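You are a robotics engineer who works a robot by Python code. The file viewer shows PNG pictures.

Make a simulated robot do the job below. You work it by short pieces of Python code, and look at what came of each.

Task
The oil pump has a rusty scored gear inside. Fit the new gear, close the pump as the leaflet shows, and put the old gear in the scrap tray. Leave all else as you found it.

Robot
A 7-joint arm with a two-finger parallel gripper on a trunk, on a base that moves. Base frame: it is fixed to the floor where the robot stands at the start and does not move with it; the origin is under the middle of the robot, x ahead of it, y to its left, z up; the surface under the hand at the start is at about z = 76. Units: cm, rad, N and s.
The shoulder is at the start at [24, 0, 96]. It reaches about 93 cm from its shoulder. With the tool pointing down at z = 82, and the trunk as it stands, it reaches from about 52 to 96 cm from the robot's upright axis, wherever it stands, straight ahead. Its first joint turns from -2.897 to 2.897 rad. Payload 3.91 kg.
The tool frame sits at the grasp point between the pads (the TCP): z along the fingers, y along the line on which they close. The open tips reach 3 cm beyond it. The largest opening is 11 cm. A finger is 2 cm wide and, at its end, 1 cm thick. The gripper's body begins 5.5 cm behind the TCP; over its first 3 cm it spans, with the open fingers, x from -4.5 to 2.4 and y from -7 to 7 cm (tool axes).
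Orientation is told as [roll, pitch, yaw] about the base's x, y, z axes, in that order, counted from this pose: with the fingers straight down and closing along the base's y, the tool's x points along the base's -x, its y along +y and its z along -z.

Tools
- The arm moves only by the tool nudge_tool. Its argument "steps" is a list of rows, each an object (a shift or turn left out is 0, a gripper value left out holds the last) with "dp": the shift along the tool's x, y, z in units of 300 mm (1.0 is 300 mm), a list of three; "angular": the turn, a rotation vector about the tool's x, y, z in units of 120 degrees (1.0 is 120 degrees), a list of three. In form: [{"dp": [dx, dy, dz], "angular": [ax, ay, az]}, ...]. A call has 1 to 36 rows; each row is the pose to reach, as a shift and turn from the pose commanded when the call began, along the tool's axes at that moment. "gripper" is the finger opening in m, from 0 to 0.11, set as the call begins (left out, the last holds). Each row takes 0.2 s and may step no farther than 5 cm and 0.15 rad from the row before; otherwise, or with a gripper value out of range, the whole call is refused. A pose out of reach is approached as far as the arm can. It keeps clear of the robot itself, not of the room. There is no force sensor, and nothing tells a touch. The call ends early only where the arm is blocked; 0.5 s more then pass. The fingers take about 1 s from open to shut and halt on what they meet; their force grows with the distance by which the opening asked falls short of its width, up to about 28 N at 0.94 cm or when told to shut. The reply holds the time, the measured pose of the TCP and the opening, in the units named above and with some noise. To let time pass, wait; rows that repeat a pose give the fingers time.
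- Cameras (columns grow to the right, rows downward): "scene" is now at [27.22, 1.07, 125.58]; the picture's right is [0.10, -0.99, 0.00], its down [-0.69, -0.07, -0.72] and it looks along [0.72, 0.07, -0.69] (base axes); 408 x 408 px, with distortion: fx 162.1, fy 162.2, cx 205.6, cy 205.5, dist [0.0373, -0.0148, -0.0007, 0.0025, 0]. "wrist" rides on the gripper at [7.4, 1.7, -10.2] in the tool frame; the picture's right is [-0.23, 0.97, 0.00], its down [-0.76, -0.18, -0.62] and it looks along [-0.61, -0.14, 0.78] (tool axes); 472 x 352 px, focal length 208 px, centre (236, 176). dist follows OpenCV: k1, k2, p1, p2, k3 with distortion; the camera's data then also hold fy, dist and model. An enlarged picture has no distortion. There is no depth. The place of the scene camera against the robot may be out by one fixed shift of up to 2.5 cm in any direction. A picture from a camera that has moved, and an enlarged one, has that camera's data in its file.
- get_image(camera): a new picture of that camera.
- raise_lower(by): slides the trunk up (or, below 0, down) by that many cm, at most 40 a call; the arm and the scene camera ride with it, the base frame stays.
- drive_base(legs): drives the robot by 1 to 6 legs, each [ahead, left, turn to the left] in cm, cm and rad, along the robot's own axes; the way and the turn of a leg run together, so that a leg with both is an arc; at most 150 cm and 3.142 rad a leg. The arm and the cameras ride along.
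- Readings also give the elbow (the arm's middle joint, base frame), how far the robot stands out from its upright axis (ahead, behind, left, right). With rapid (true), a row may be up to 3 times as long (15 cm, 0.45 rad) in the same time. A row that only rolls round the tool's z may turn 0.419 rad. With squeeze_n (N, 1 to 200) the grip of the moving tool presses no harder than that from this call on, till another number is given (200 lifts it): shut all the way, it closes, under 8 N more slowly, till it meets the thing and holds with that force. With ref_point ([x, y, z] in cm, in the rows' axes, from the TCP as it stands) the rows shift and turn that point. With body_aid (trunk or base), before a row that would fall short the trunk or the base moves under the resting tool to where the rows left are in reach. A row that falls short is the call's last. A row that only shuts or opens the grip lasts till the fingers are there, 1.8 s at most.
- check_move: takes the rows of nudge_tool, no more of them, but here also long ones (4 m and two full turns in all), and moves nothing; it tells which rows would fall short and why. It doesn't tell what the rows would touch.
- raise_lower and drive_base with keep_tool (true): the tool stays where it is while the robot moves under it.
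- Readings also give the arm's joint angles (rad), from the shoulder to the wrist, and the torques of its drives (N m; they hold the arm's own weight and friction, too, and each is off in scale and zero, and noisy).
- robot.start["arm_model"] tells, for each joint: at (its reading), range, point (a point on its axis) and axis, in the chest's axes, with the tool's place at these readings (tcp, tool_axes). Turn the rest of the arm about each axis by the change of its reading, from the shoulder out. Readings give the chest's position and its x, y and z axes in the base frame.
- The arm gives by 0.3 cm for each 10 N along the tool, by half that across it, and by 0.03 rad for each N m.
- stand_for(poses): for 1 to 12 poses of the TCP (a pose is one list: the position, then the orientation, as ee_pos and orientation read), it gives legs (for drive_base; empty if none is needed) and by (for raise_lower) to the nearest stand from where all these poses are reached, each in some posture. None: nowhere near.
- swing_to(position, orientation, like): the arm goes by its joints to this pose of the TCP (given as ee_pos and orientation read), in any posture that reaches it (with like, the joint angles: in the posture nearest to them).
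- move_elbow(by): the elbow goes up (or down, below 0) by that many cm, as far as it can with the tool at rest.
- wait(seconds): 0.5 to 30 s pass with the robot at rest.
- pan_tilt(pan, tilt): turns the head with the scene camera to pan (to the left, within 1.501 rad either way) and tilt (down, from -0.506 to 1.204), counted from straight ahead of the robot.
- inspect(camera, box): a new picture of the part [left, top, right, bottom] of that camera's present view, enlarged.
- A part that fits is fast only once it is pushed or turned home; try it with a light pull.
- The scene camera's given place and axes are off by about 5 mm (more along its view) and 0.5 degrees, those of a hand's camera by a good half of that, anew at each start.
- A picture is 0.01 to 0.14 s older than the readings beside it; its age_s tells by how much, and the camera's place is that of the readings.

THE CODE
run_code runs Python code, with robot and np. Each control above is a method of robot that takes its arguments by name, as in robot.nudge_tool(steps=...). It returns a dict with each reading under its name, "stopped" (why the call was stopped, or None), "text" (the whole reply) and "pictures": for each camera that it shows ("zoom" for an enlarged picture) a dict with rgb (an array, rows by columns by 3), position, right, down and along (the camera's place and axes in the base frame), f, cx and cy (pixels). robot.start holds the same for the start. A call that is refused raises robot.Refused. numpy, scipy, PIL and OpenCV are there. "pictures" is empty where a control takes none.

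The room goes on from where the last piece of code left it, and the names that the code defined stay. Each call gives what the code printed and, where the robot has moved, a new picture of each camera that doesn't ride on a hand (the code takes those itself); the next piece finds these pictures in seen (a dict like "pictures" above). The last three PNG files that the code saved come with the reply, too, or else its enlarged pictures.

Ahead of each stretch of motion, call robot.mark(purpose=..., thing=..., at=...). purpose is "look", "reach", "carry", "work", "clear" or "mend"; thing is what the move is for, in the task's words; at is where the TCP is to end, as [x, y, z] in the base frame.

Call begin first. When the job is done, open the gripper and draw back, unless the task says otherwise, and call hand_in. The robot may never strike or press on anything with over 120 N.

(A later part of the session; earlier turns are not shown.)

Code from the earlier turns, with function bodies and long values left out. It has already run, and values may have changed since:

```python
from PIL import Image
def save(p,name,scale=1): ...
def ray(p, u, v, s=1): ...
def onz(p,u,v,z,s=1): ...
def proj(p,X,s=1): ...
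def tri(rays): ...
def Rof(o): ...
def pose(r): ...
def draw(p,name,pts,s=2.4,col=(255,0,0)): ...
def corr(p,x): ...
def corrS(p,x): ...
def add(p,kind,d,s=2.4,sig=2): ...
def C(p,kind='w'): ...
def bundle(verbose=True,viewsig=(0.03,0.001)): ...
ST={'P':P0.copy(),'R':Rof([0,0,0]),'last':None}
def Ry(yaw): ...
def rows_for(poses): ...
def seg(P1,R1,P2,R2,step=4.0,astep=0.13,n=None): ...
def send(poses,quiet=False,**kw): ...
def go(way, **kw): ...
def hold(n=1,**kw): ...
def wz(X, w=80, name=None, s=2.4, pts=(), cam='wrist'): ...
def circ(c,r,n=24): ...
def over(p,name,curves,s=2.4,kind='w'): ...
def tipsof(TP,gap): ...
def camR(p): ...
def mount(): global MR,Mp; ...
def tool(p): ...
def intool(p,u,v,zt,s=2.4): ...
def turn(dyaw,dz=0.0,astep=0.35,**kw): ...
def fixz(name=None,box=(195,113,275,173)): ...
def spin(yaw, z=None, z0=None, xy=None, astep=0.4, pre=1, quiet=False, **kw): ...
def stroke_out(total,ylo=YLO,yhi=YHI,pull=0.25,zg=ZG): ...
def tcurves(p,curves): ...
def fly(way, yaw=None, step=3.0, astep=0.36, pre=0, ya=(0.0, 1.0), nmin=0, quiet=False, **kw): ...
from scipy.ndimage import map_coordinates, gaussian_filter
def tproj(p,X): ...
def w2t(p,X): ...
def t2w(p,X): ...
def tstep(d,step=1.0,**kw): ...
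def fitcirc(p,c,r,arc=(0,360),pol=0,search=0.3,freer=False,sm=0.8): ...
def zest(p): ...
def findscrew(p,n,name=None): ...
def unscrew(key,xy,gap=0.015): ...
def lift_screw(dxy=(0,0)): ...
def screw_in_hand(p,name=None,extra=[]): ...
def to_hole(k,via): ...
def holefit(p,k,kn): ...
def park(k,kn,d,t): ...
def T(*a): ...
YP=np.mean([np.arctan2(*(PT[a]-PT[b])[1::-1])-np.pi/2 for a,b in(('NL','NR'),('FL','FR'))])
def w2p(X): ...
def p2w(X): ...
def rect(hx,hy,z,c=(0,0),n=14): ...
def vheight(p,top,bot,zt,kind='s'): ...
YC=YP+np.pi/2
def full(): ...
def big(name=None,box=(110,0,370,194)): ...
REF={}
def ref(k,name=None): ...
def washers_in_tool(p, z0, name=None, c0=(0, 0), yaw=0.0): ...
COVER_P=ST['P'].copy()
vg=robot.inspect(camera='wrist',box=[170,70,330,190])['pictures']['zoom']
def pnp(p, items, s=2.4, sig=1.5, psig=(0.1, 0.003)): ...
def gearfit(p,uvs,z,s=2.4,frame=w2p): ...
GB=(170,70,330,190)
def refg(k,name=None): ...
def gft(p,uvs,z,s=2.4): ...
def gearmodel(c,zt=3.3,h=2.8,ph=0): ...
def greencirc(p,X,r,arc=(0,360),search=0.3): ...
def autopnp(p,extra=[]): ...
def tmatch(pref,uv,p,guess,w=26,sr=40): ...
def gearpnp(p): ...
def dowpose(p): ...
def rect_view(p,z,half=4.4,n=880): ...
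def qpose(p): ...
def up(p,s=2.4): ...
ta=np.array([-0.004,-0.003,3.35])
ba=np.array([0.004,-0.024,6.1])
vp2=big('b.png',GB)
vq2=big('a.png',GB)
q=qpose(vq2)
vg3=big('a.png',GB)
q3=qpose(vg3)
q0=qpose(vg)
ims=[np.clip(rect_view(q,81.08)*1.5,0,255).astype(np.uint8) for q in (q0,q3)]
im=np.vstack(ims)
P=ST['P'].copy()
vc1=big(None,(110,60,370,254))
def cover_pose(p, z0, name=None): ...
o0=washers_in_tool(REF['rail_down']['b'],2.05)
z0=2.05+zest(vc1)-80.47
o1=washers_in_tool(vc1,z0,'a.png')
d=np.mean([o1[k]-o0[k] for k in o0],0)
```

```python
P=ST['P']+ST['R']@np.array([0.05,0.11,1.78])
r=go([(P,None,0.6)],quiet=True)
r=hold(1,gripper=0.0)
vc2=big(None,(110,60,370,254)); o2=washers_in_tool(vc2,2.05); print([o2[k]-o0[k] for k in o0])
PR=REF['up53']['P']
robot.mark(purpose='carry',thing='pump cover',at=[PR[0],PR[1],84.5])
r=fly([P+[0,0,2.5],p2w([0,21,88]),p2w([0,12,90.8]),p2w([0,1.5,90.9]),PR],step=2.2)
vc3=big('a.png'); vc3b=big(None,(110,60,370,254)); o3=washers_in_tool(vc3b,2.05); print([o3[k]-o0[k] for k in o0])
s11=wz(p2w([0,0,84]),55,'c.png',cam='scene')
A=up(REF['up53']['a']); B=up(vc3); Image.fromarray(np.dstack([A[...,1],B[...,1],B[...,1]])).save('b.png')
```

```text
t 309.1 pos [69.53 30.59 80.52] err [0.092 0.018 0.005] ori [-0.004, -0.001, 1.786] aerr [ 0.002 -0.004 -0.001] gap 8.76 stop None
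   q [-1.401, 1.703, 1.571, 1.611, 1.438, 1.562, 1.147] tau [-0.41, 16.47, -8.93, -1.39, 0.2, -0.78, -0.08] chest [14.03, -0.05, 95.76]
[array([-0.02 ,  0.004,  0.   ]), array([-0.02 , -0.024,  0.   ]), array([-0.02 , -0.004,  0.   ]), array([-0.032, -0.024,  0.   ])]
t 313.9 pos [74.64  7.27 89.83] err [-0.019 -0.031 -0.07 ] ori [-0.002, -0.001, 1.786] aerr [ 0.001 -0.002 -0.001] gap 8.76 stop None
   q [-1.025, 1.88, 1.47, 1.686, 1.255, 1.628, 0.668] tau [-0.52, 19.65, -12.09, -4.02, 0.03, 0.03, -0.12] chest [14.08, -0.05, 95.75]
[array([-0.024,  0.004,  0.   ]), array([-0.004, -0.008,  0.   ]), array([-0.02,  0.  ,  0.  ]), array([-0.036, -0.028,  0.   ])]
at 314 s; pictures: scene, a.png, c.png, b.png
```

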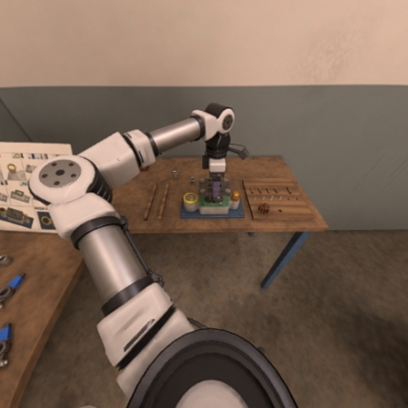

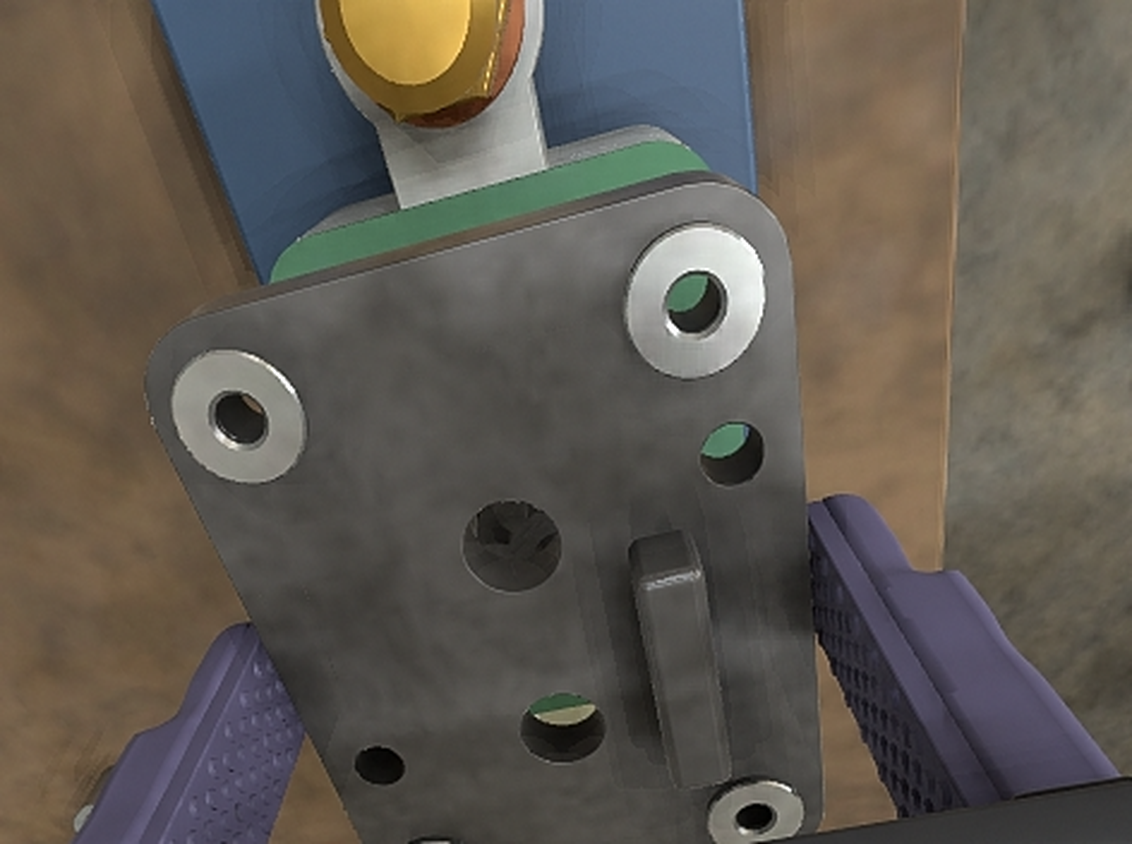

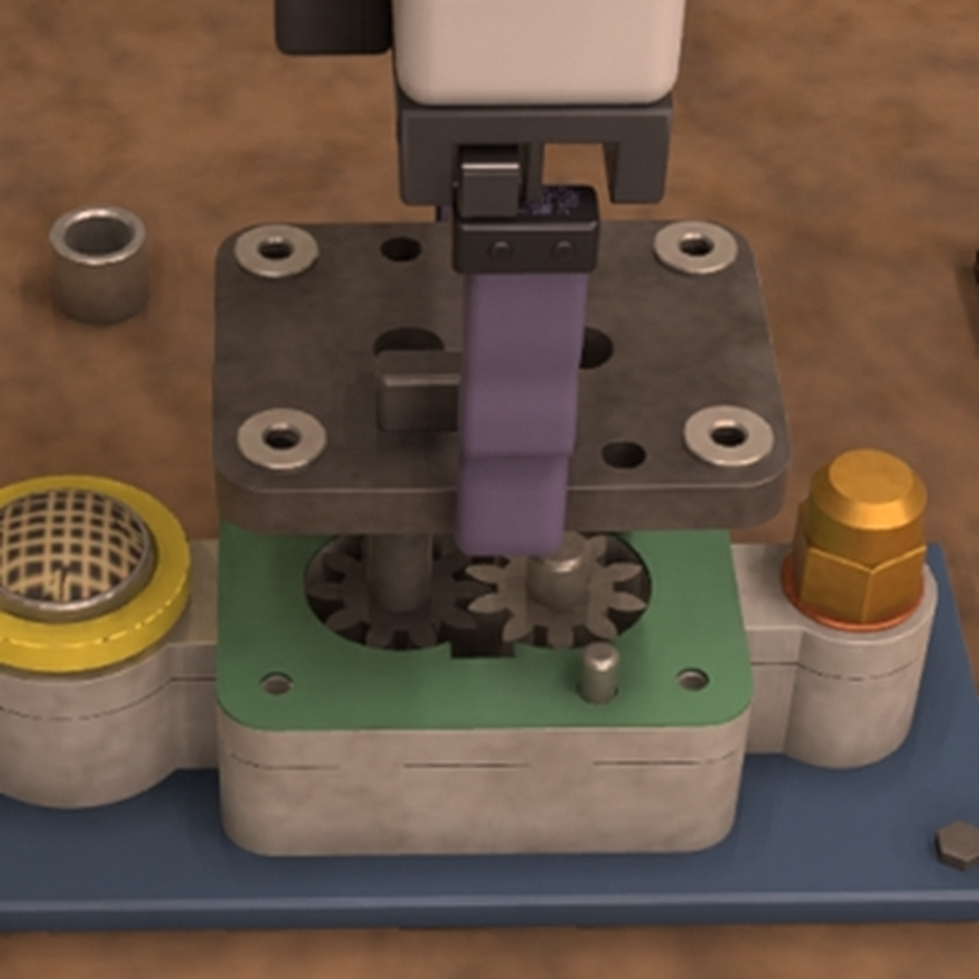

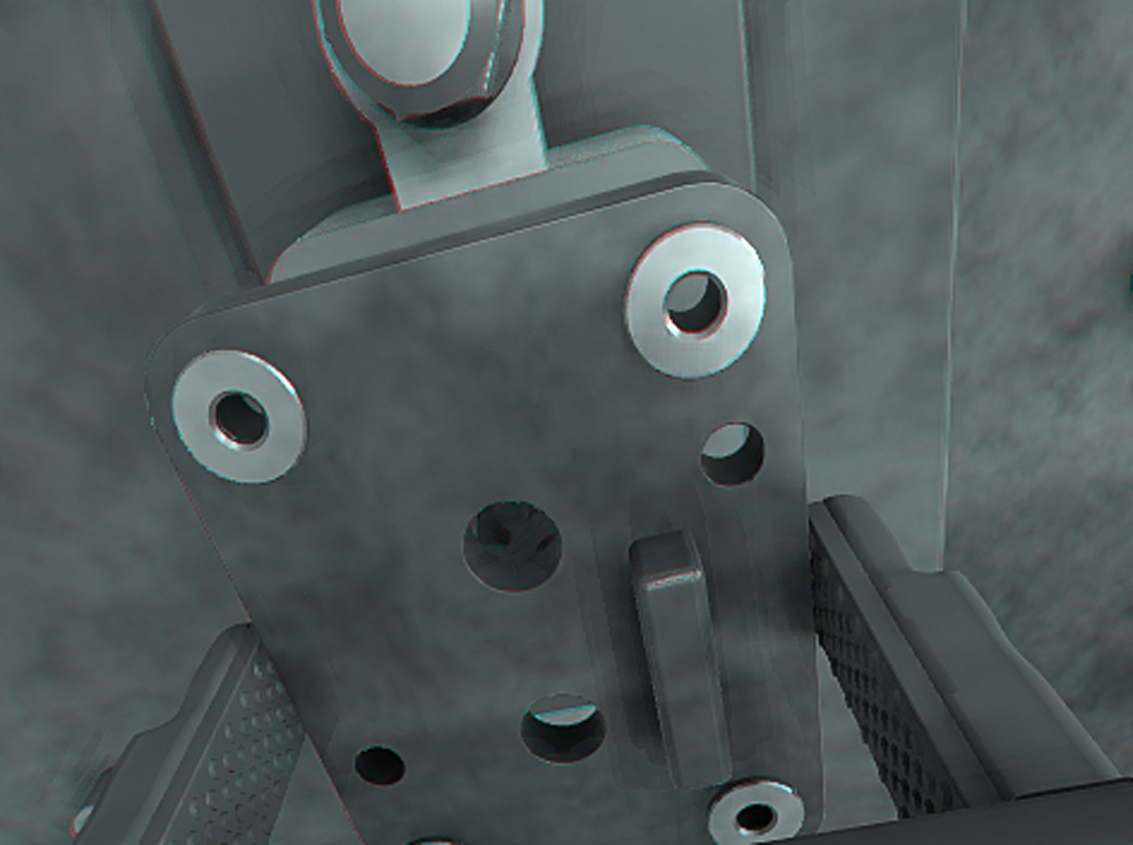

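```python
def chan(p,f):
    q=dict(p); q['rgb']=np.dstack([np.clip(f(np.asarray(p['rgb'],float)),0,255)]*3); return q
def capfit(p,zt,name=None):
    c=fitcirc(p,[8.3,0.0,zt-84.3],0.85,arc=(95,265),pol=-1,search=0.3,freer=True)
    if name: over(p,name,tcurves(p,[circ(c[0],c[1],48)]))
    return c
def edgefit(p,zt,zp,y0,xr,pol,f=lambda a:a[...,2]-a[...,0]+100):
    # straight edge along the tool's x at height zp: y at both ends of xr
    g=gaussian_filter(f(np.asarray(p['rgb'],float)),0.8); xs=np.linspace(*xr,40); ys=y0+np.arange(-0.4,0.4,0.005); out=[]
    for x in xs:
        uv=tproj(p,np.c_[np.full_like(ys,x),ys,np.full_like(ys,zt-zp)]); v=map_coordinates(g,[uv[:,1],uv[:,0]],order=1); d=pol*(v[12:]-v[:-12]); out.append(ys[6+np.argmax(d)])
    k=np.polyfit(xs,out,1); return np.round([k[0],np.polyval(k,np.mean(xr))],4)
for nm,p,zt in (('grip',REF['grip']['a'],84.55),('up08',REF['up08']['a'],85.24),('up17',REF['up17']['a'],86.2),('up53',REF['up53']['a'],89.7),('now',vc3,89.8)):
    print(nm,capfit(p,zt,{'grip':'a.png','now':'b.png'}.get(nm)),'plate edges',edgefit(p,zt,76.9,5.6,(4.0,7.5),-1),edgefit(p,zt,76.9,-5.6,(4.0,7.0),1))
```

```text
grip (array([ 8.332, -0.024,  0.25 ]), np.float64(0.89), np.float64(0.508)) plate edges [-0.093  5.691] [-0.087 -5.747]
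up08 (array([8.312, 0.068, 0.94 ]), np.float64(0.878), np.float64(0.5)) plate edges [-0.1  5.7] [-0.066 -5.627]
up17 (array([8.316, 0.056, 1.9  ]), np.float64(0.882), np.float64(0.498)) plate edges [-0.092  5.715] [ 0.032 -5.703]
up53 (array([8.24, 0.02, 5.4 ]), np.float64(0.89), np.float64(0.431)) plate edges [-0.067  5.712] [ 0.002 -5.724]
now (array([8.256, 0.064, 5.5  ]), np.float64(0.894), np.float64(0.436)) plate edges [-0.077  5.753] [ 0.021 -5.687]
at 314 s; pictures: a.png, b.png
```

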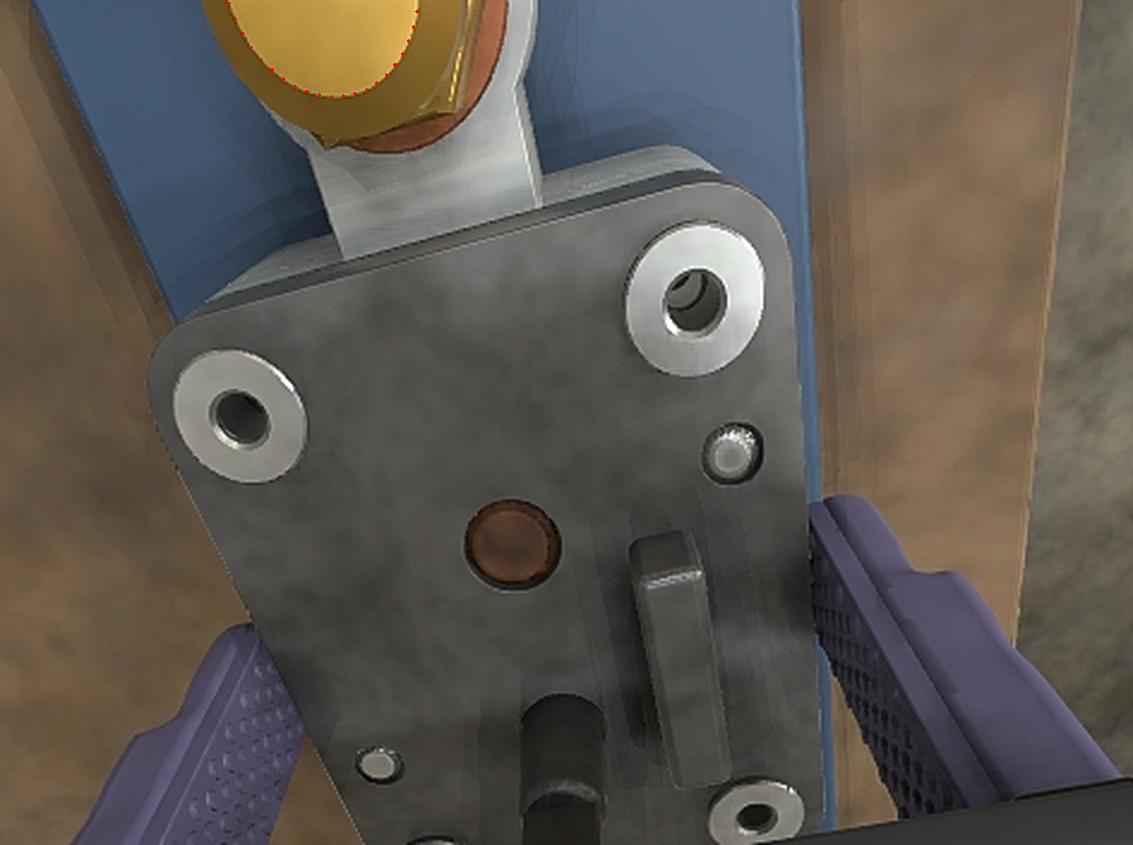

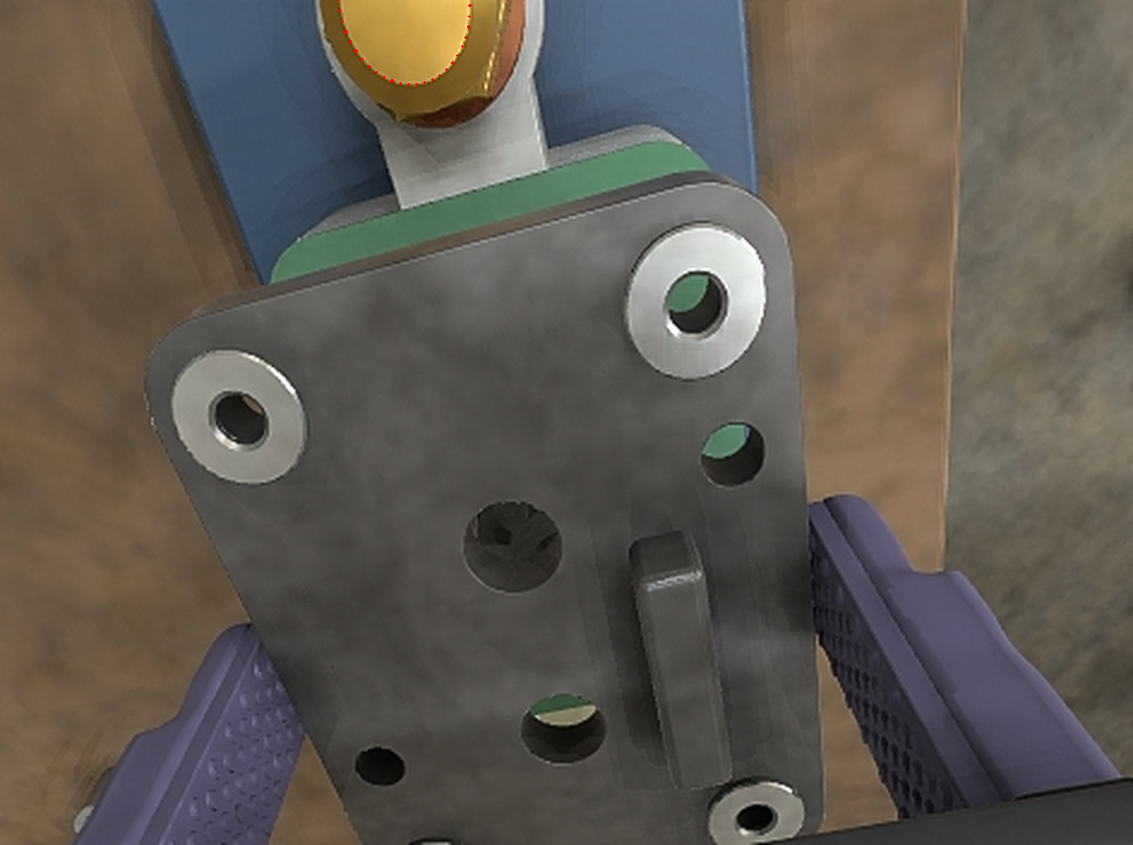

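```python
def load(r): t=r['joint torques']; return t[1]-t[2]
P=ST['P']+ST['R']@np.array([-0.055,0.08,0.3])
r=go([(P,None,1),([P[0],P[1],88.7],None,0.2)])
v=big('b.png'); c=capfit(v,zest(v)); print(c,load(r))
if load(r)>29:
    e=np.array([c[0][0]-8.31,c[0][1]+0.024,0]); P=ST['P']+ST['R']@(0.8*e)
    r=go([([P[0],P[1],87.6],None,0.3),([P[0],P[1],86.0],None,0.45)])
    v=big('a.png'); c=capfit(v,zest(v)); print(c,load(r))
s11=wz(p2w([0,0,83]),50,'c.png',cam='scene')
```

```text
t 315.5 pos [74.64  7.2  88.56] err [ 0.071 -0.137 -0.14 ] ori [-0.002, -0.001, 1.786] aerr [ 0.001 -0.002 -0.001] gap 8.76 stop None
   q [-1.03, 1.864, 1.485, 1.703, 1.271, 1.613, 0.663] tau [-0.41, 18.61, -12.4, -3.52, 0.17, -0.35, -0.1] chest [14.07, -0.05, 95.75]
(array([ 8.368, -0.048,  4.35 ]), np.float64(0.894), np.float64(0.446)) 31.009999999999998
t 317.4 pos [74.62  7.28 86.18] err [ 0.022 -0.016  0.18 ] ori [-0.004, -0.001, 1.786] aerr [ 0.002 -0.004 -0.001] gap 8.76 stop None
   q [-1.031, 1.834, 1.52, 1.728, 1.306, 1.576, 0.653] tau [0.55, 18.6, -11.54, -3.47, 0.03, -0.12, -0.08] chest [14.08, -0.04, 95.75]
(array([ 8.328, -0.04 ,  1.814]), np.float64(0.89), np.float64(0.494)) 30.14
at 317 s; pictures: scene, b.png, a.png, c.png
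```

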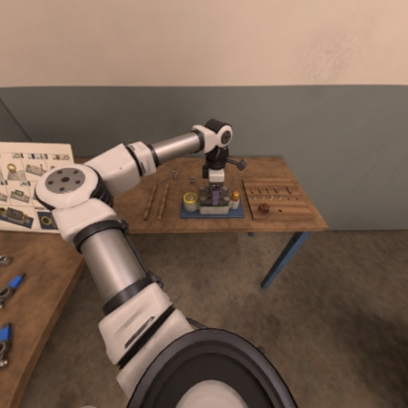

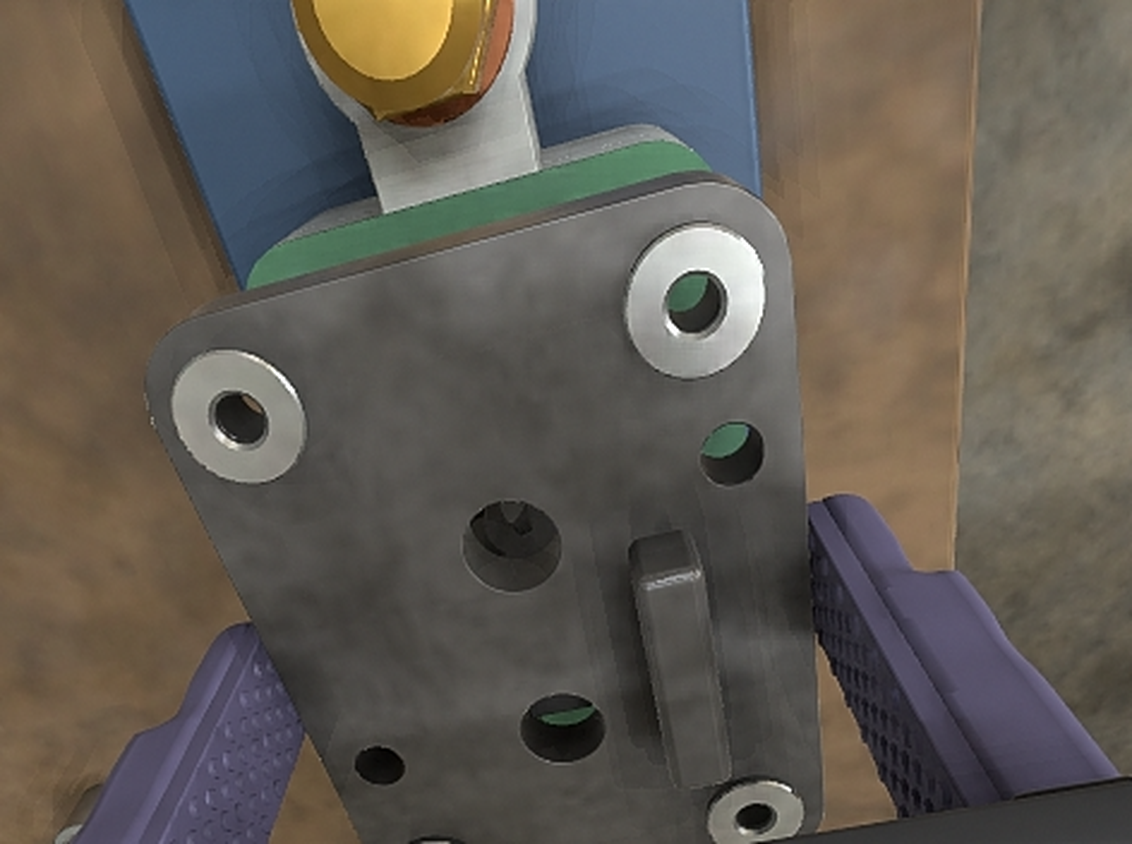

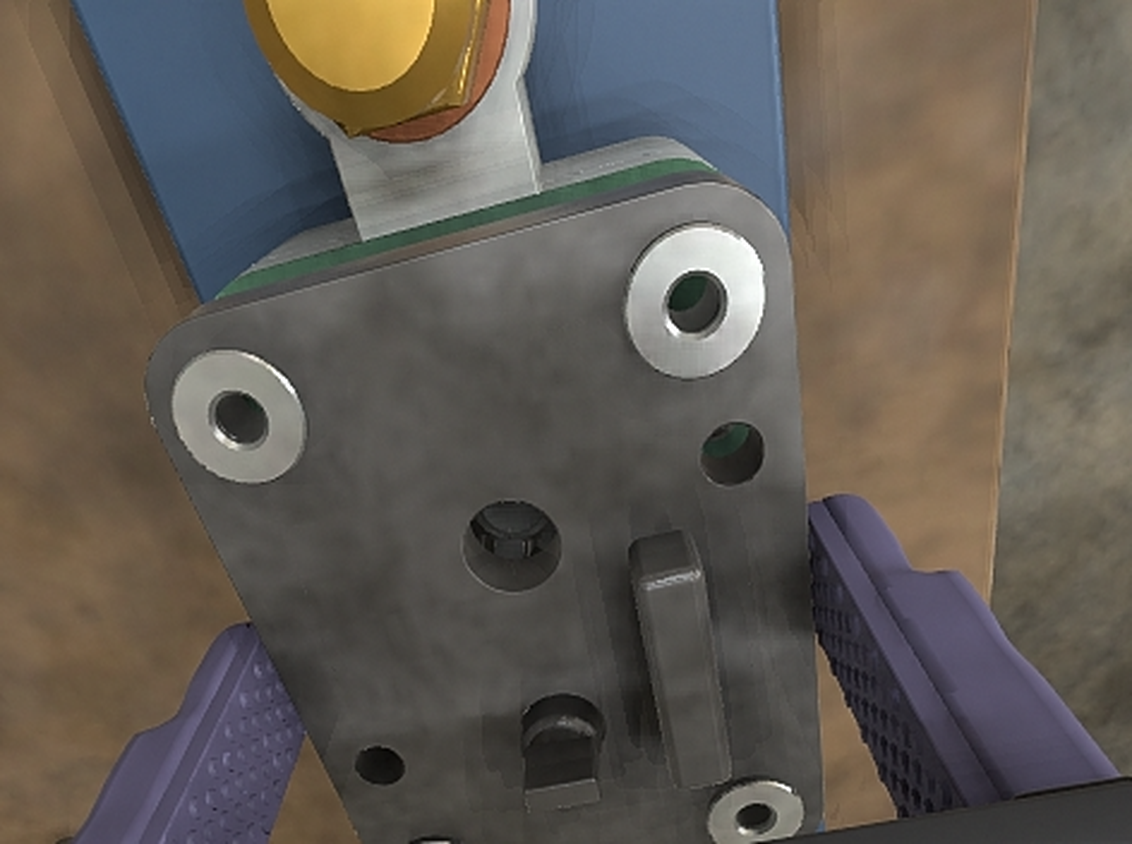

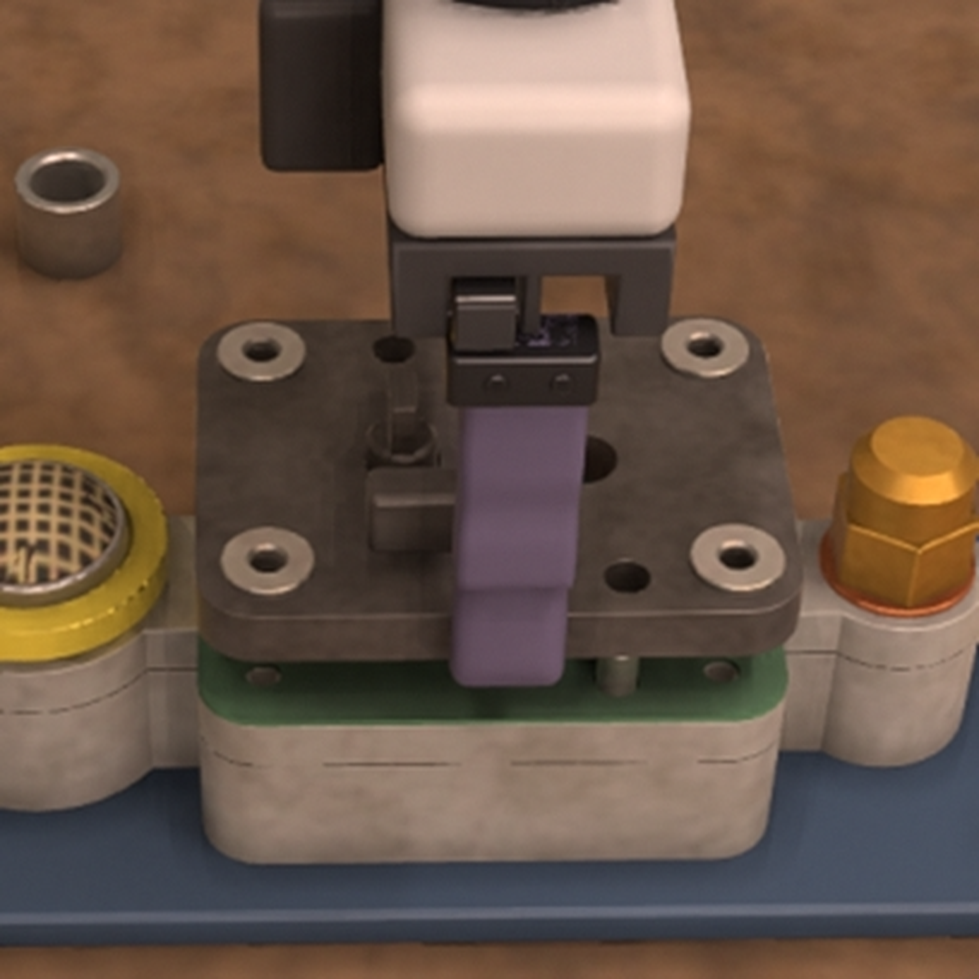

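```python
robot.mark(purpose='work',thing='pump cover',at=[ST['P'][0],ST['P'][1],84.5])
P=ST['P']+ST['R']@np.array([0.01,-0.01,0])
r=go([([P[0],P[1],84.9],None,0.2)])
v=big('b.png'); print(capfit(v,zest(v)),load(r))
if load(r)>25:
    r=go([([P[0],P[1],83.75],None,0.2)])
    v=big('a.png'); print(capfit(v,r['ee_pos'][2]),load(r))
    A=up(REF['grip']['a']); B=up(v); Image.fromarray(np.dstack([A[...,1],B[...,1],B[...,1]])).save('b.png')
s11=wz(p2w([0,0,83]),50,'c.png',cam='scene')
```

```text
t 318.9 pos [74.67  7.19 84.85] err [ 0.06  -0.098 -0.05 ] ori [-0.006, -0.001, 1.784] aerr [ 0.002 -0.006 -0.003] gap 8.76 stop None
   q [-1.031, 1.82, 1.536, 1.738, 1.323, 1.56, 0.648] tau [0.82, 18.88, -12.25, -2.97, -0.36, 0.56, -0.24] chest [14.09, -0.04, 95.75]
(array([ 8.324, -0.032,  0.626]), np.float64(0.882), np.float64(0.501)) 31.13
t 320.2 pos [74.73  7.27 84.34] err [ 0.12  -0.018  0.59 ] ori [-0.002, -0.001, 1.784] aerr [ 0.001 -0.002 -0.003] gap 8.76 stop None
   q [-1.028, 1.812, 1.546, 1.735, 1.33, 1.555, 0.649] tau [0.83, 14.3, -5.4, -1.01, -0.31, 0.25, -0.18] chest [14.02, -0.05, 95.78]
(array([8.324, 0.004, 0.04 ]), np.float64(0.878), np.float64(0.518)) 19.700000000000003
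at 320 s; pictures: scene, a.png, b.png, c.png
```

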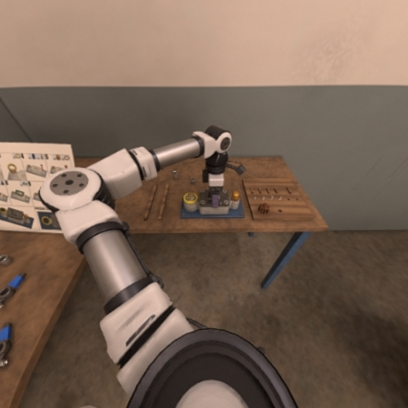

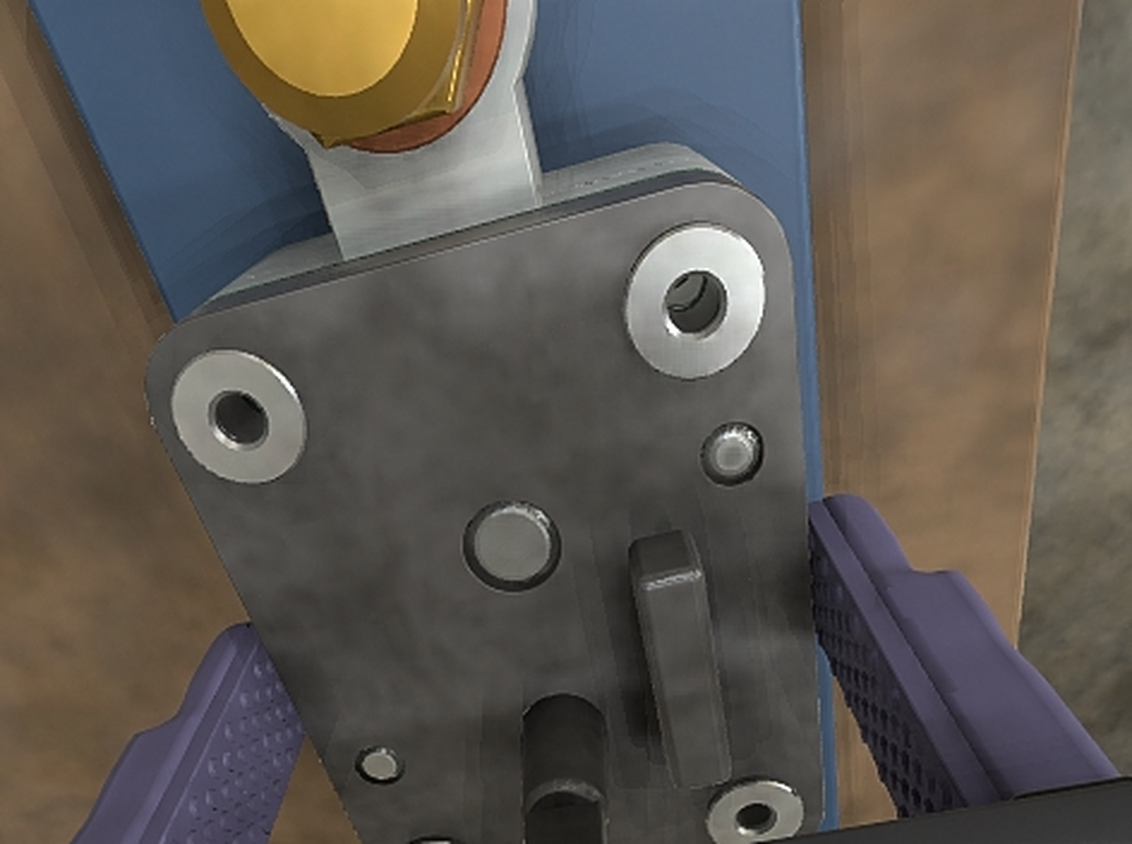

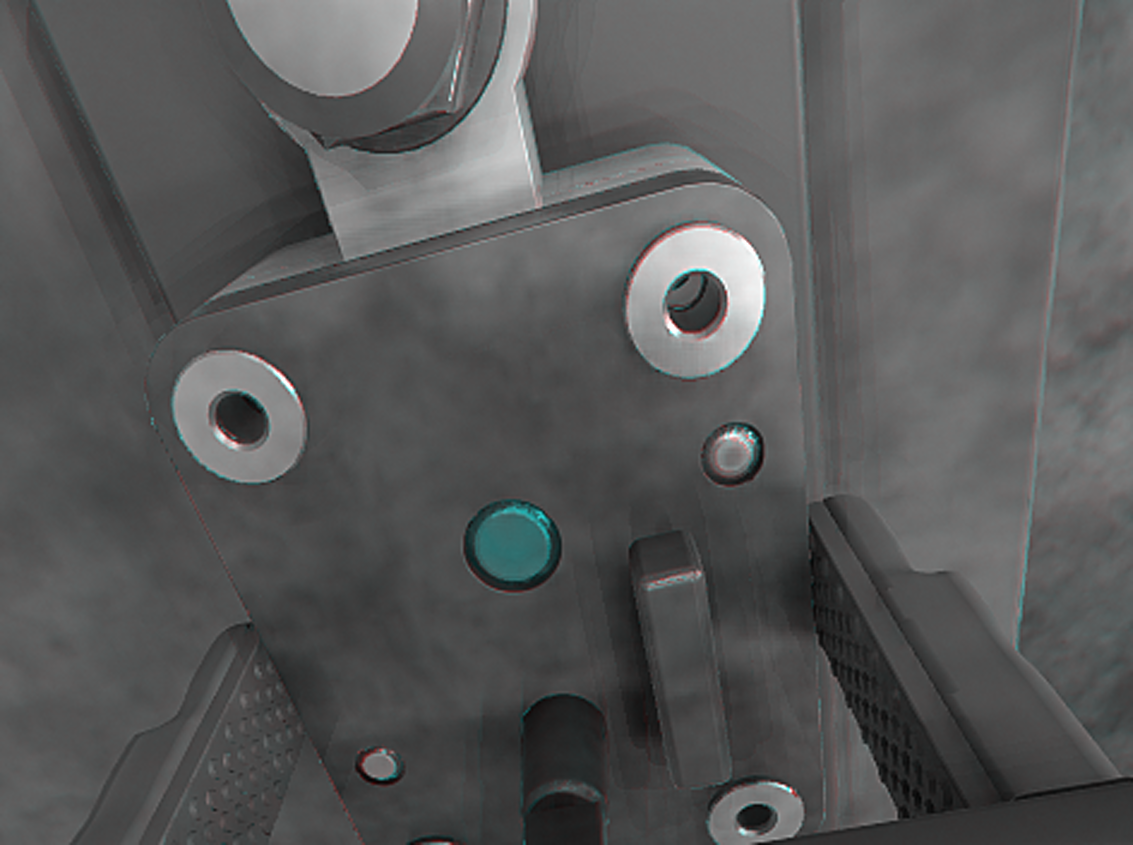

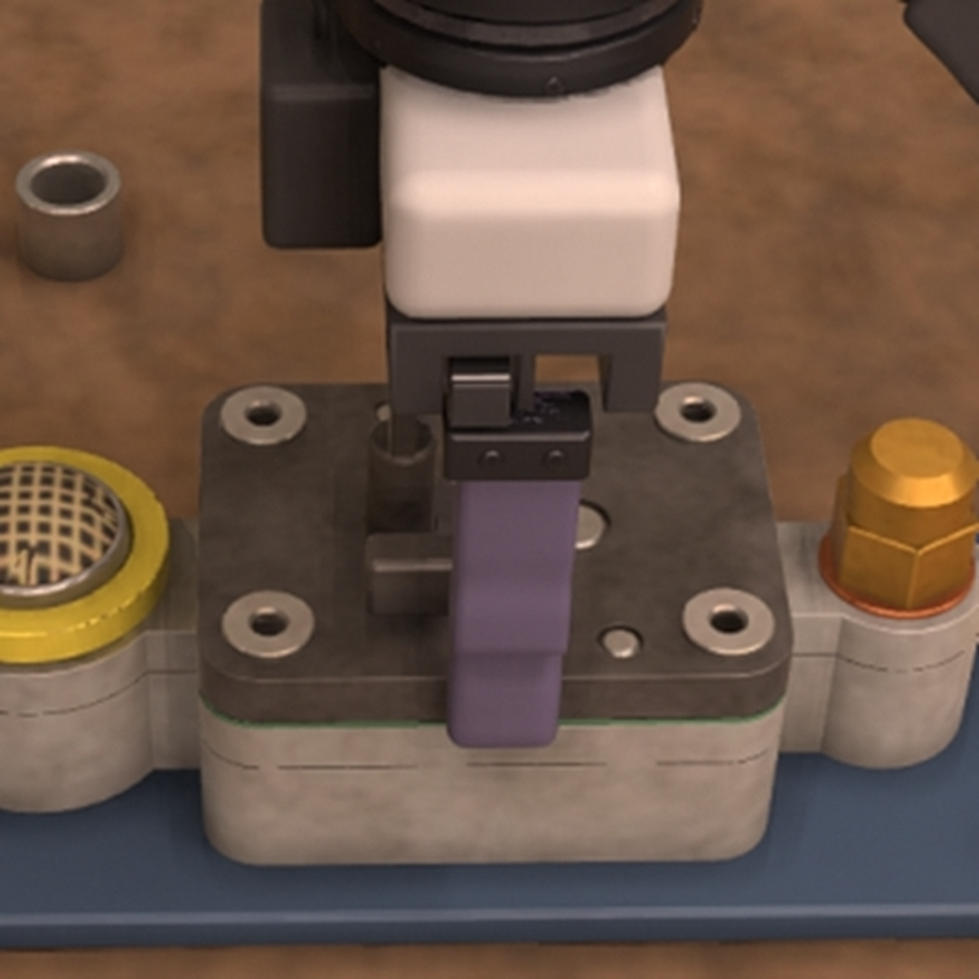

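```python
v0=v
r=go([([P[0],P[1],84.93],None,0.25)])
v=big('a.png'); print(capfit(v,r['ee_pos'][2]),load(r))
A=up(v0); B=up(v); Image.fromarray(np.dstack([A[...,1],B[...,1],B[...,1]])).save('b.png')
s11=wz(p2w([0,0,83]),50,'c.png',cam='scene')
```

```text
t 321.6 pos [74.61  7.28 84.89] err [-0.    -0.008 -0.04 ] ori [-0.004, -0.001, 1.784] aerr [ 0.002 -0.004 -0.003] gap 8.76 stop None
   q [-1.031, 1.819, 1.538, 1.737, 1.323, 1.559, 0.649] tau [0.4, 19.57, -12.17, -3.18, -0.14, 0.33, -0.13] chest [14.07, -0.05, 95.76]
(array([ 8.324, -0.04 ,  0.59 ]), np.float64(0.882), np.float64(0.502)) 31.740000000000002
at 322 s; pictures: scene, a.png, b.png, c.png
```

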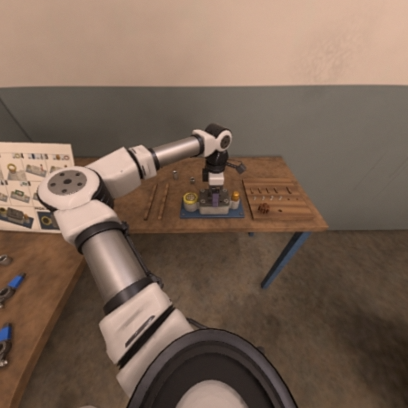

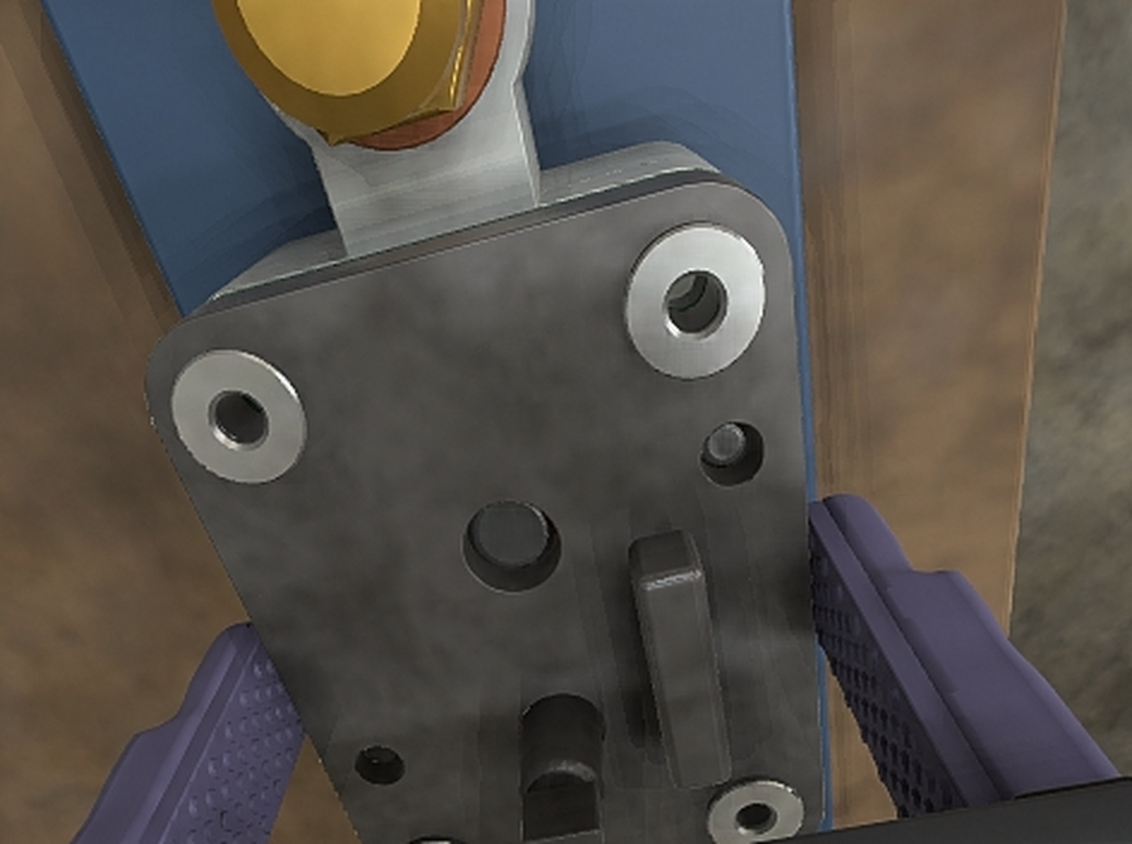

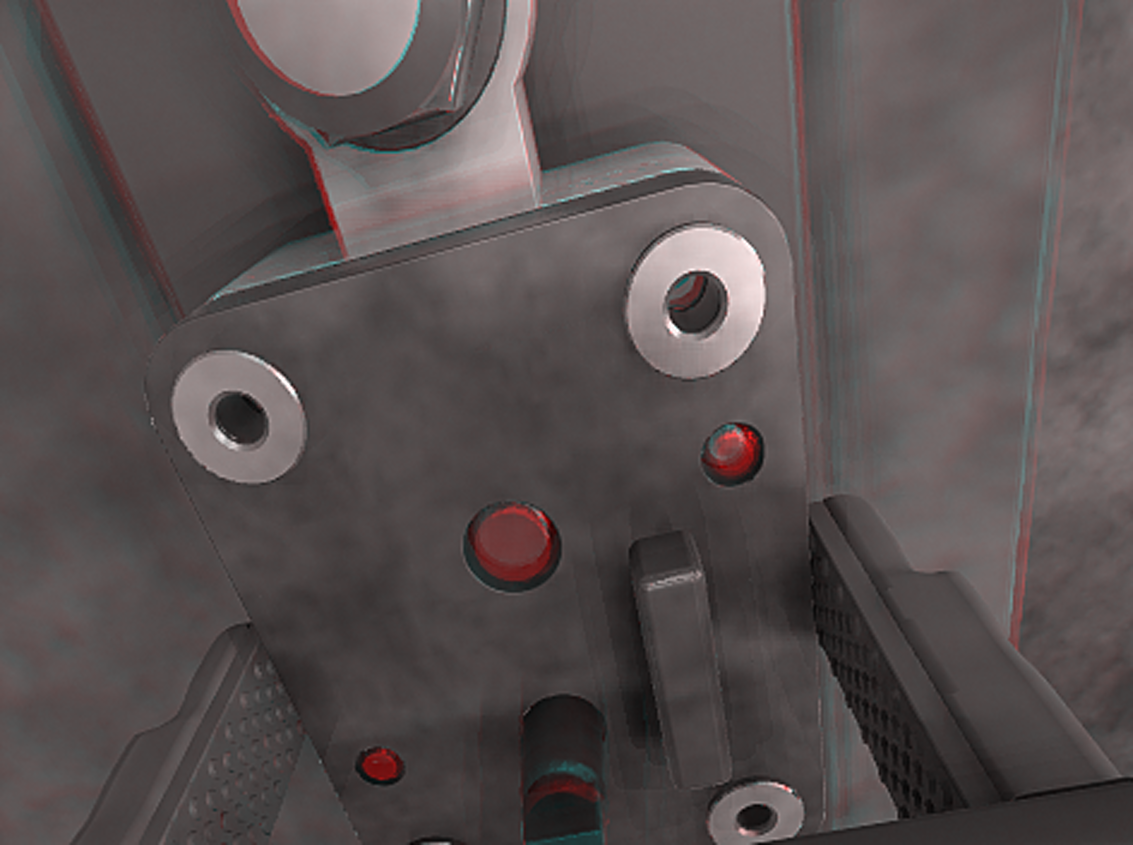

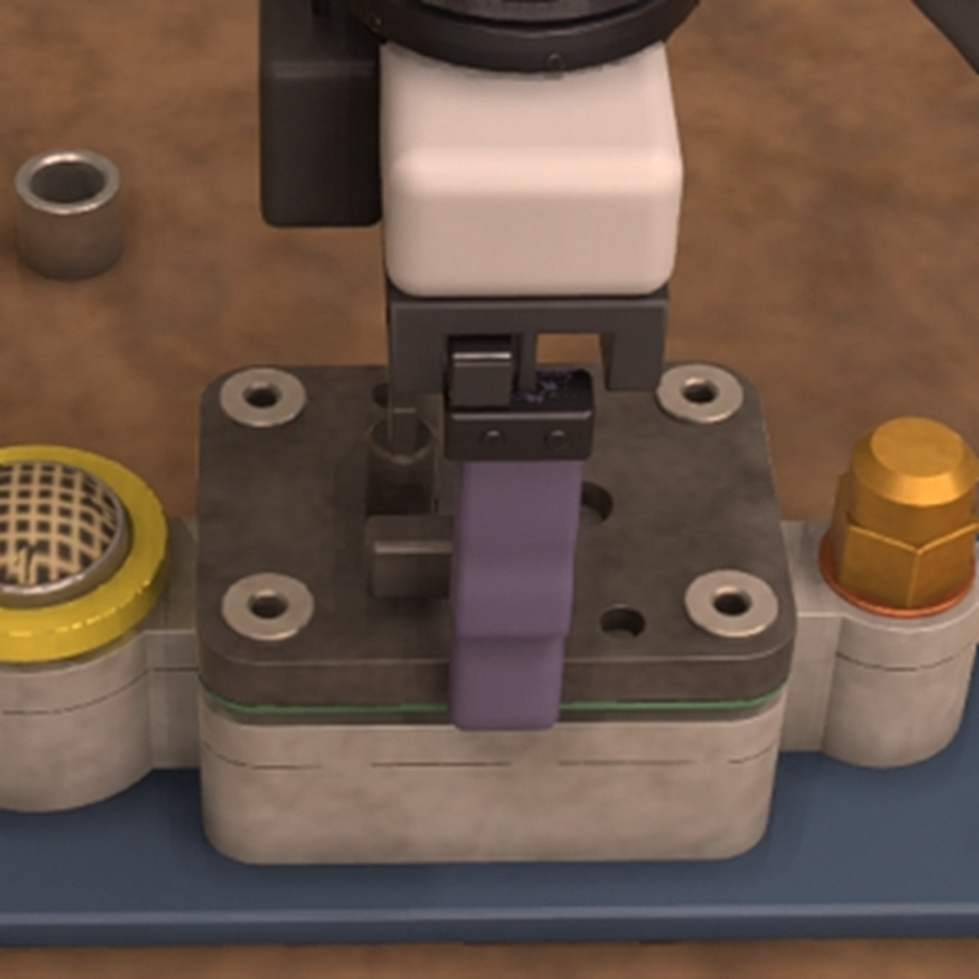

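```python
robot.mark(purpose='mend',thing='pump cover and gasket',at=[P[0],P[1],87.8])
r=go([([P[0],P[1],87.8],None,0.5)])
v=big('a.png'); c=capfit(v,zest(v)); print(c,load(r))
s11=wz(p2w([0,0,83]),45,'c.png',cam='scene')
```

```text
t 323.1 pos [74.5   7.31 87.82] err [-0.11   0.022  0.02 ] ori [-0.002, -0.001, 1.786] aerr [ 0.001 -0.002 -0.001] gap 8.76 stop None
   q [-1.03, 1.854, 1.497, 1.712, 1.283, 1.599, 0.66] tau [0.03, 19.36, -12.73, -3.34, 0.03, 0.0, -0.05] chest [14.08, -0.04, 95.75]
(array([ 8.32 , -0.068,  3.506]), np.float64(0.89), np.float64(0.46)) 32.09
at 323 s; pictures: scene, a.png, c.png
```

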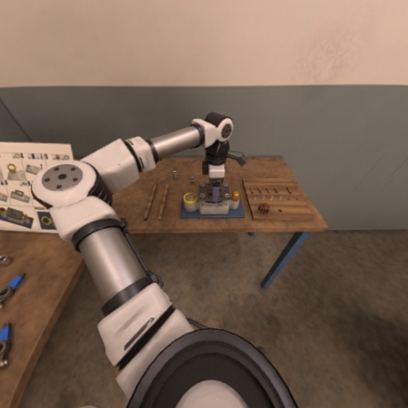

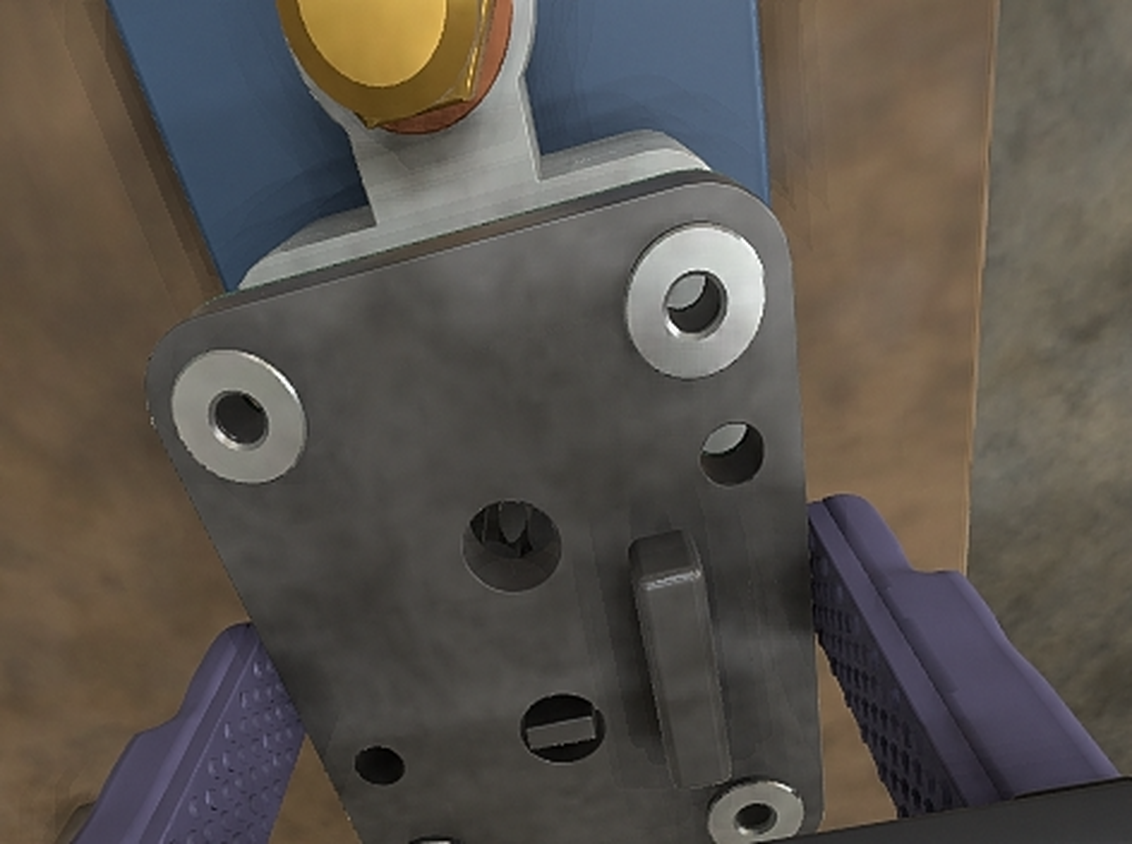

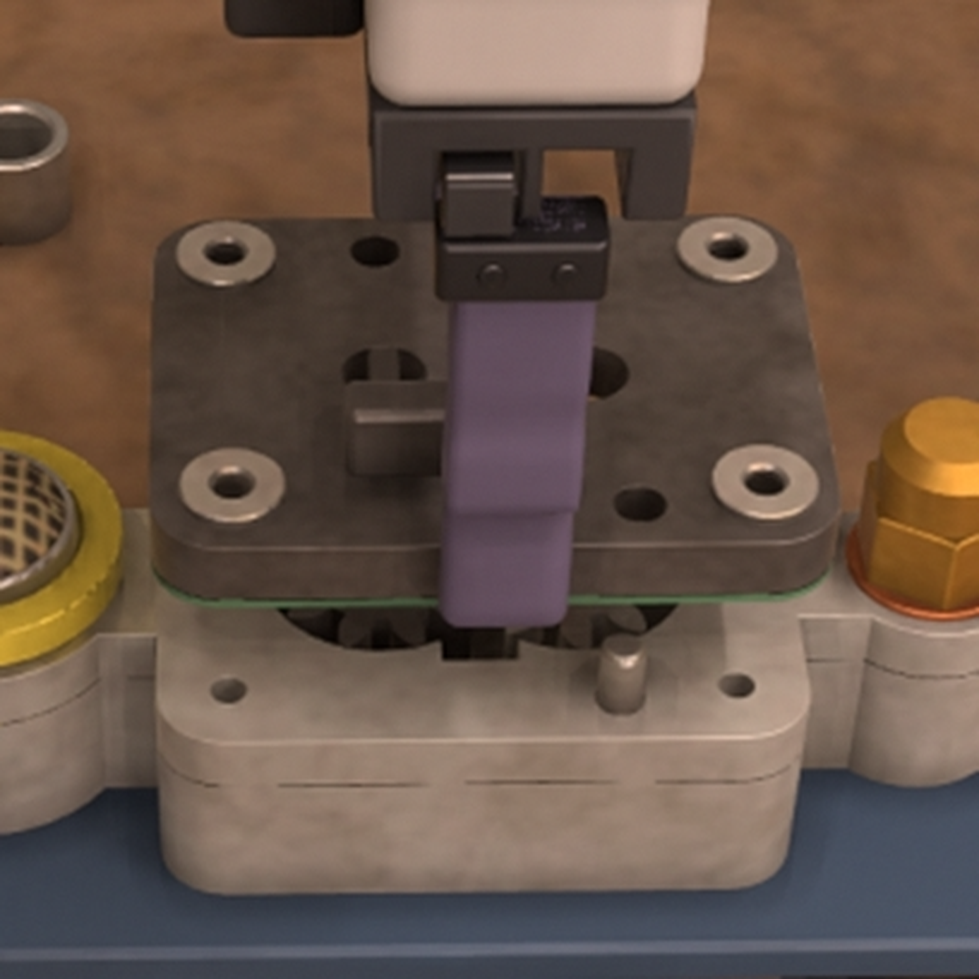

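```python
P=ST['P']+ST['R']@np.array([0.0,-0.035,0])
r=go([([P[0],P[1],86.0],None,0.45)])
v=big(); c=capfit(v,zest(v)); print(c,load(r))
e=np.array([c[0][0]-8.32,c[0][1]+0.018,0]); P=ST['P']+ST['R']@(0.8*e)
robot.mark(purpose='work',thing='pump cover',at=[P[0],P[1],84.5])
r=go([(P-[0,0,0.1],None,1),([P[0],P[1],84.9],None,0.2)])
v=big('b.png'); print(capfit(v,zest(v)),load(r))
if load(r)>26:
    r=go([([P[0],P[1],83.3],None,0.2)])
    v0=big('a.png'); print(capfit(v0,84.45),load(r))
    s11=wz(p2w([0,0,83]),45,'b.png',cam='scene')
    r=go([([P[0],P[1],84.9],None,0.32)])
    v=big('a.png'); print(capfit(v,84.45),load(r))
s11=wz(p2w([0,0,83]),45,'c.png',cam='scene')
```

```text
t 324.4 pos [74.63  7.23 85.83] err [-0.014 -0.066 -0.17 ] ori [-0.002, -0.003, 1.786] aerr [ 0.003 -0.001 -0.001] gap 8.76 stop None
   q [-1.028, 1.833, 1.524, 1.728, 1.307, 1.574, 0.651] tau [1.19, 19.29, -12.58, -3.26, -0.15, -0.33, -0.19] chest [14.08, -0.04, 95.75]
(array([ 8.28 , -0.024,  1.632]), np.float64(0.882), np.float64(0.491)) 31.869999999999997
t 325.9 pos [74.68  7.15 84.86] err [ 0.038 -0.178 -0.04 ] ori [-0.002, -0.001, 1.786] aerr [ 0.001 -0.002 -0.001] gap 8.76 stop None
   q [-1.03, 1.82, 1.538, 1.733, 1.321, 1.56, 0.649] tau [0.27, 19.46, -12.62, -3.04, 0.17, -0.24, -0.16] chest [14.08, -0.04, 95.75]
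(array([8.312, 0.028, 0.568]), np.float64(0.886), np.float64(0.5)) 32.08
t 327.7 pos [74.62  7.31 84.42] err [-0.022 -0.018  1.12 ] ori [-0.002, -0.001, 1.784] aerr [ 0.001 -0.002 -0.003] gap 8.76 stop None
   q [-1.026, 1.81, 1.548, 1.733, 1.332, 1.553, 0.651] tau [1.0, 10.43, -1.84, -1.2, 0.22, -0.46, -0.24] chest [13.98, -0.14, 95.84]
(array([ 8.356, -0.032,  0.15 ]), np.float64(0.886), np.float64(0.511)) 12.27
t 329.2 pos [74.71  7.36 84.94] err [0.068 0.032 0.04 ] ori [-0.002, -0.001, 1.786] aerr [ 0.001 -0.002 -0.001] gap 8.76 stop None
   q [-1.03, 1.82, 1.538, 1.733, 1.321, 1.56, 0.649] tau [-0.16, 18.54, -12.62, -3.47, 0.2, -0.12, -0.04] chest [14.06, 0.14, 95.89]
(array([8.312, 0.116, 0.15 ]), np.float64(0.846), np.float64(0.51)) 31.159999999999997
at 329 s; pictures: scene, b.png, a.png, c.png
```

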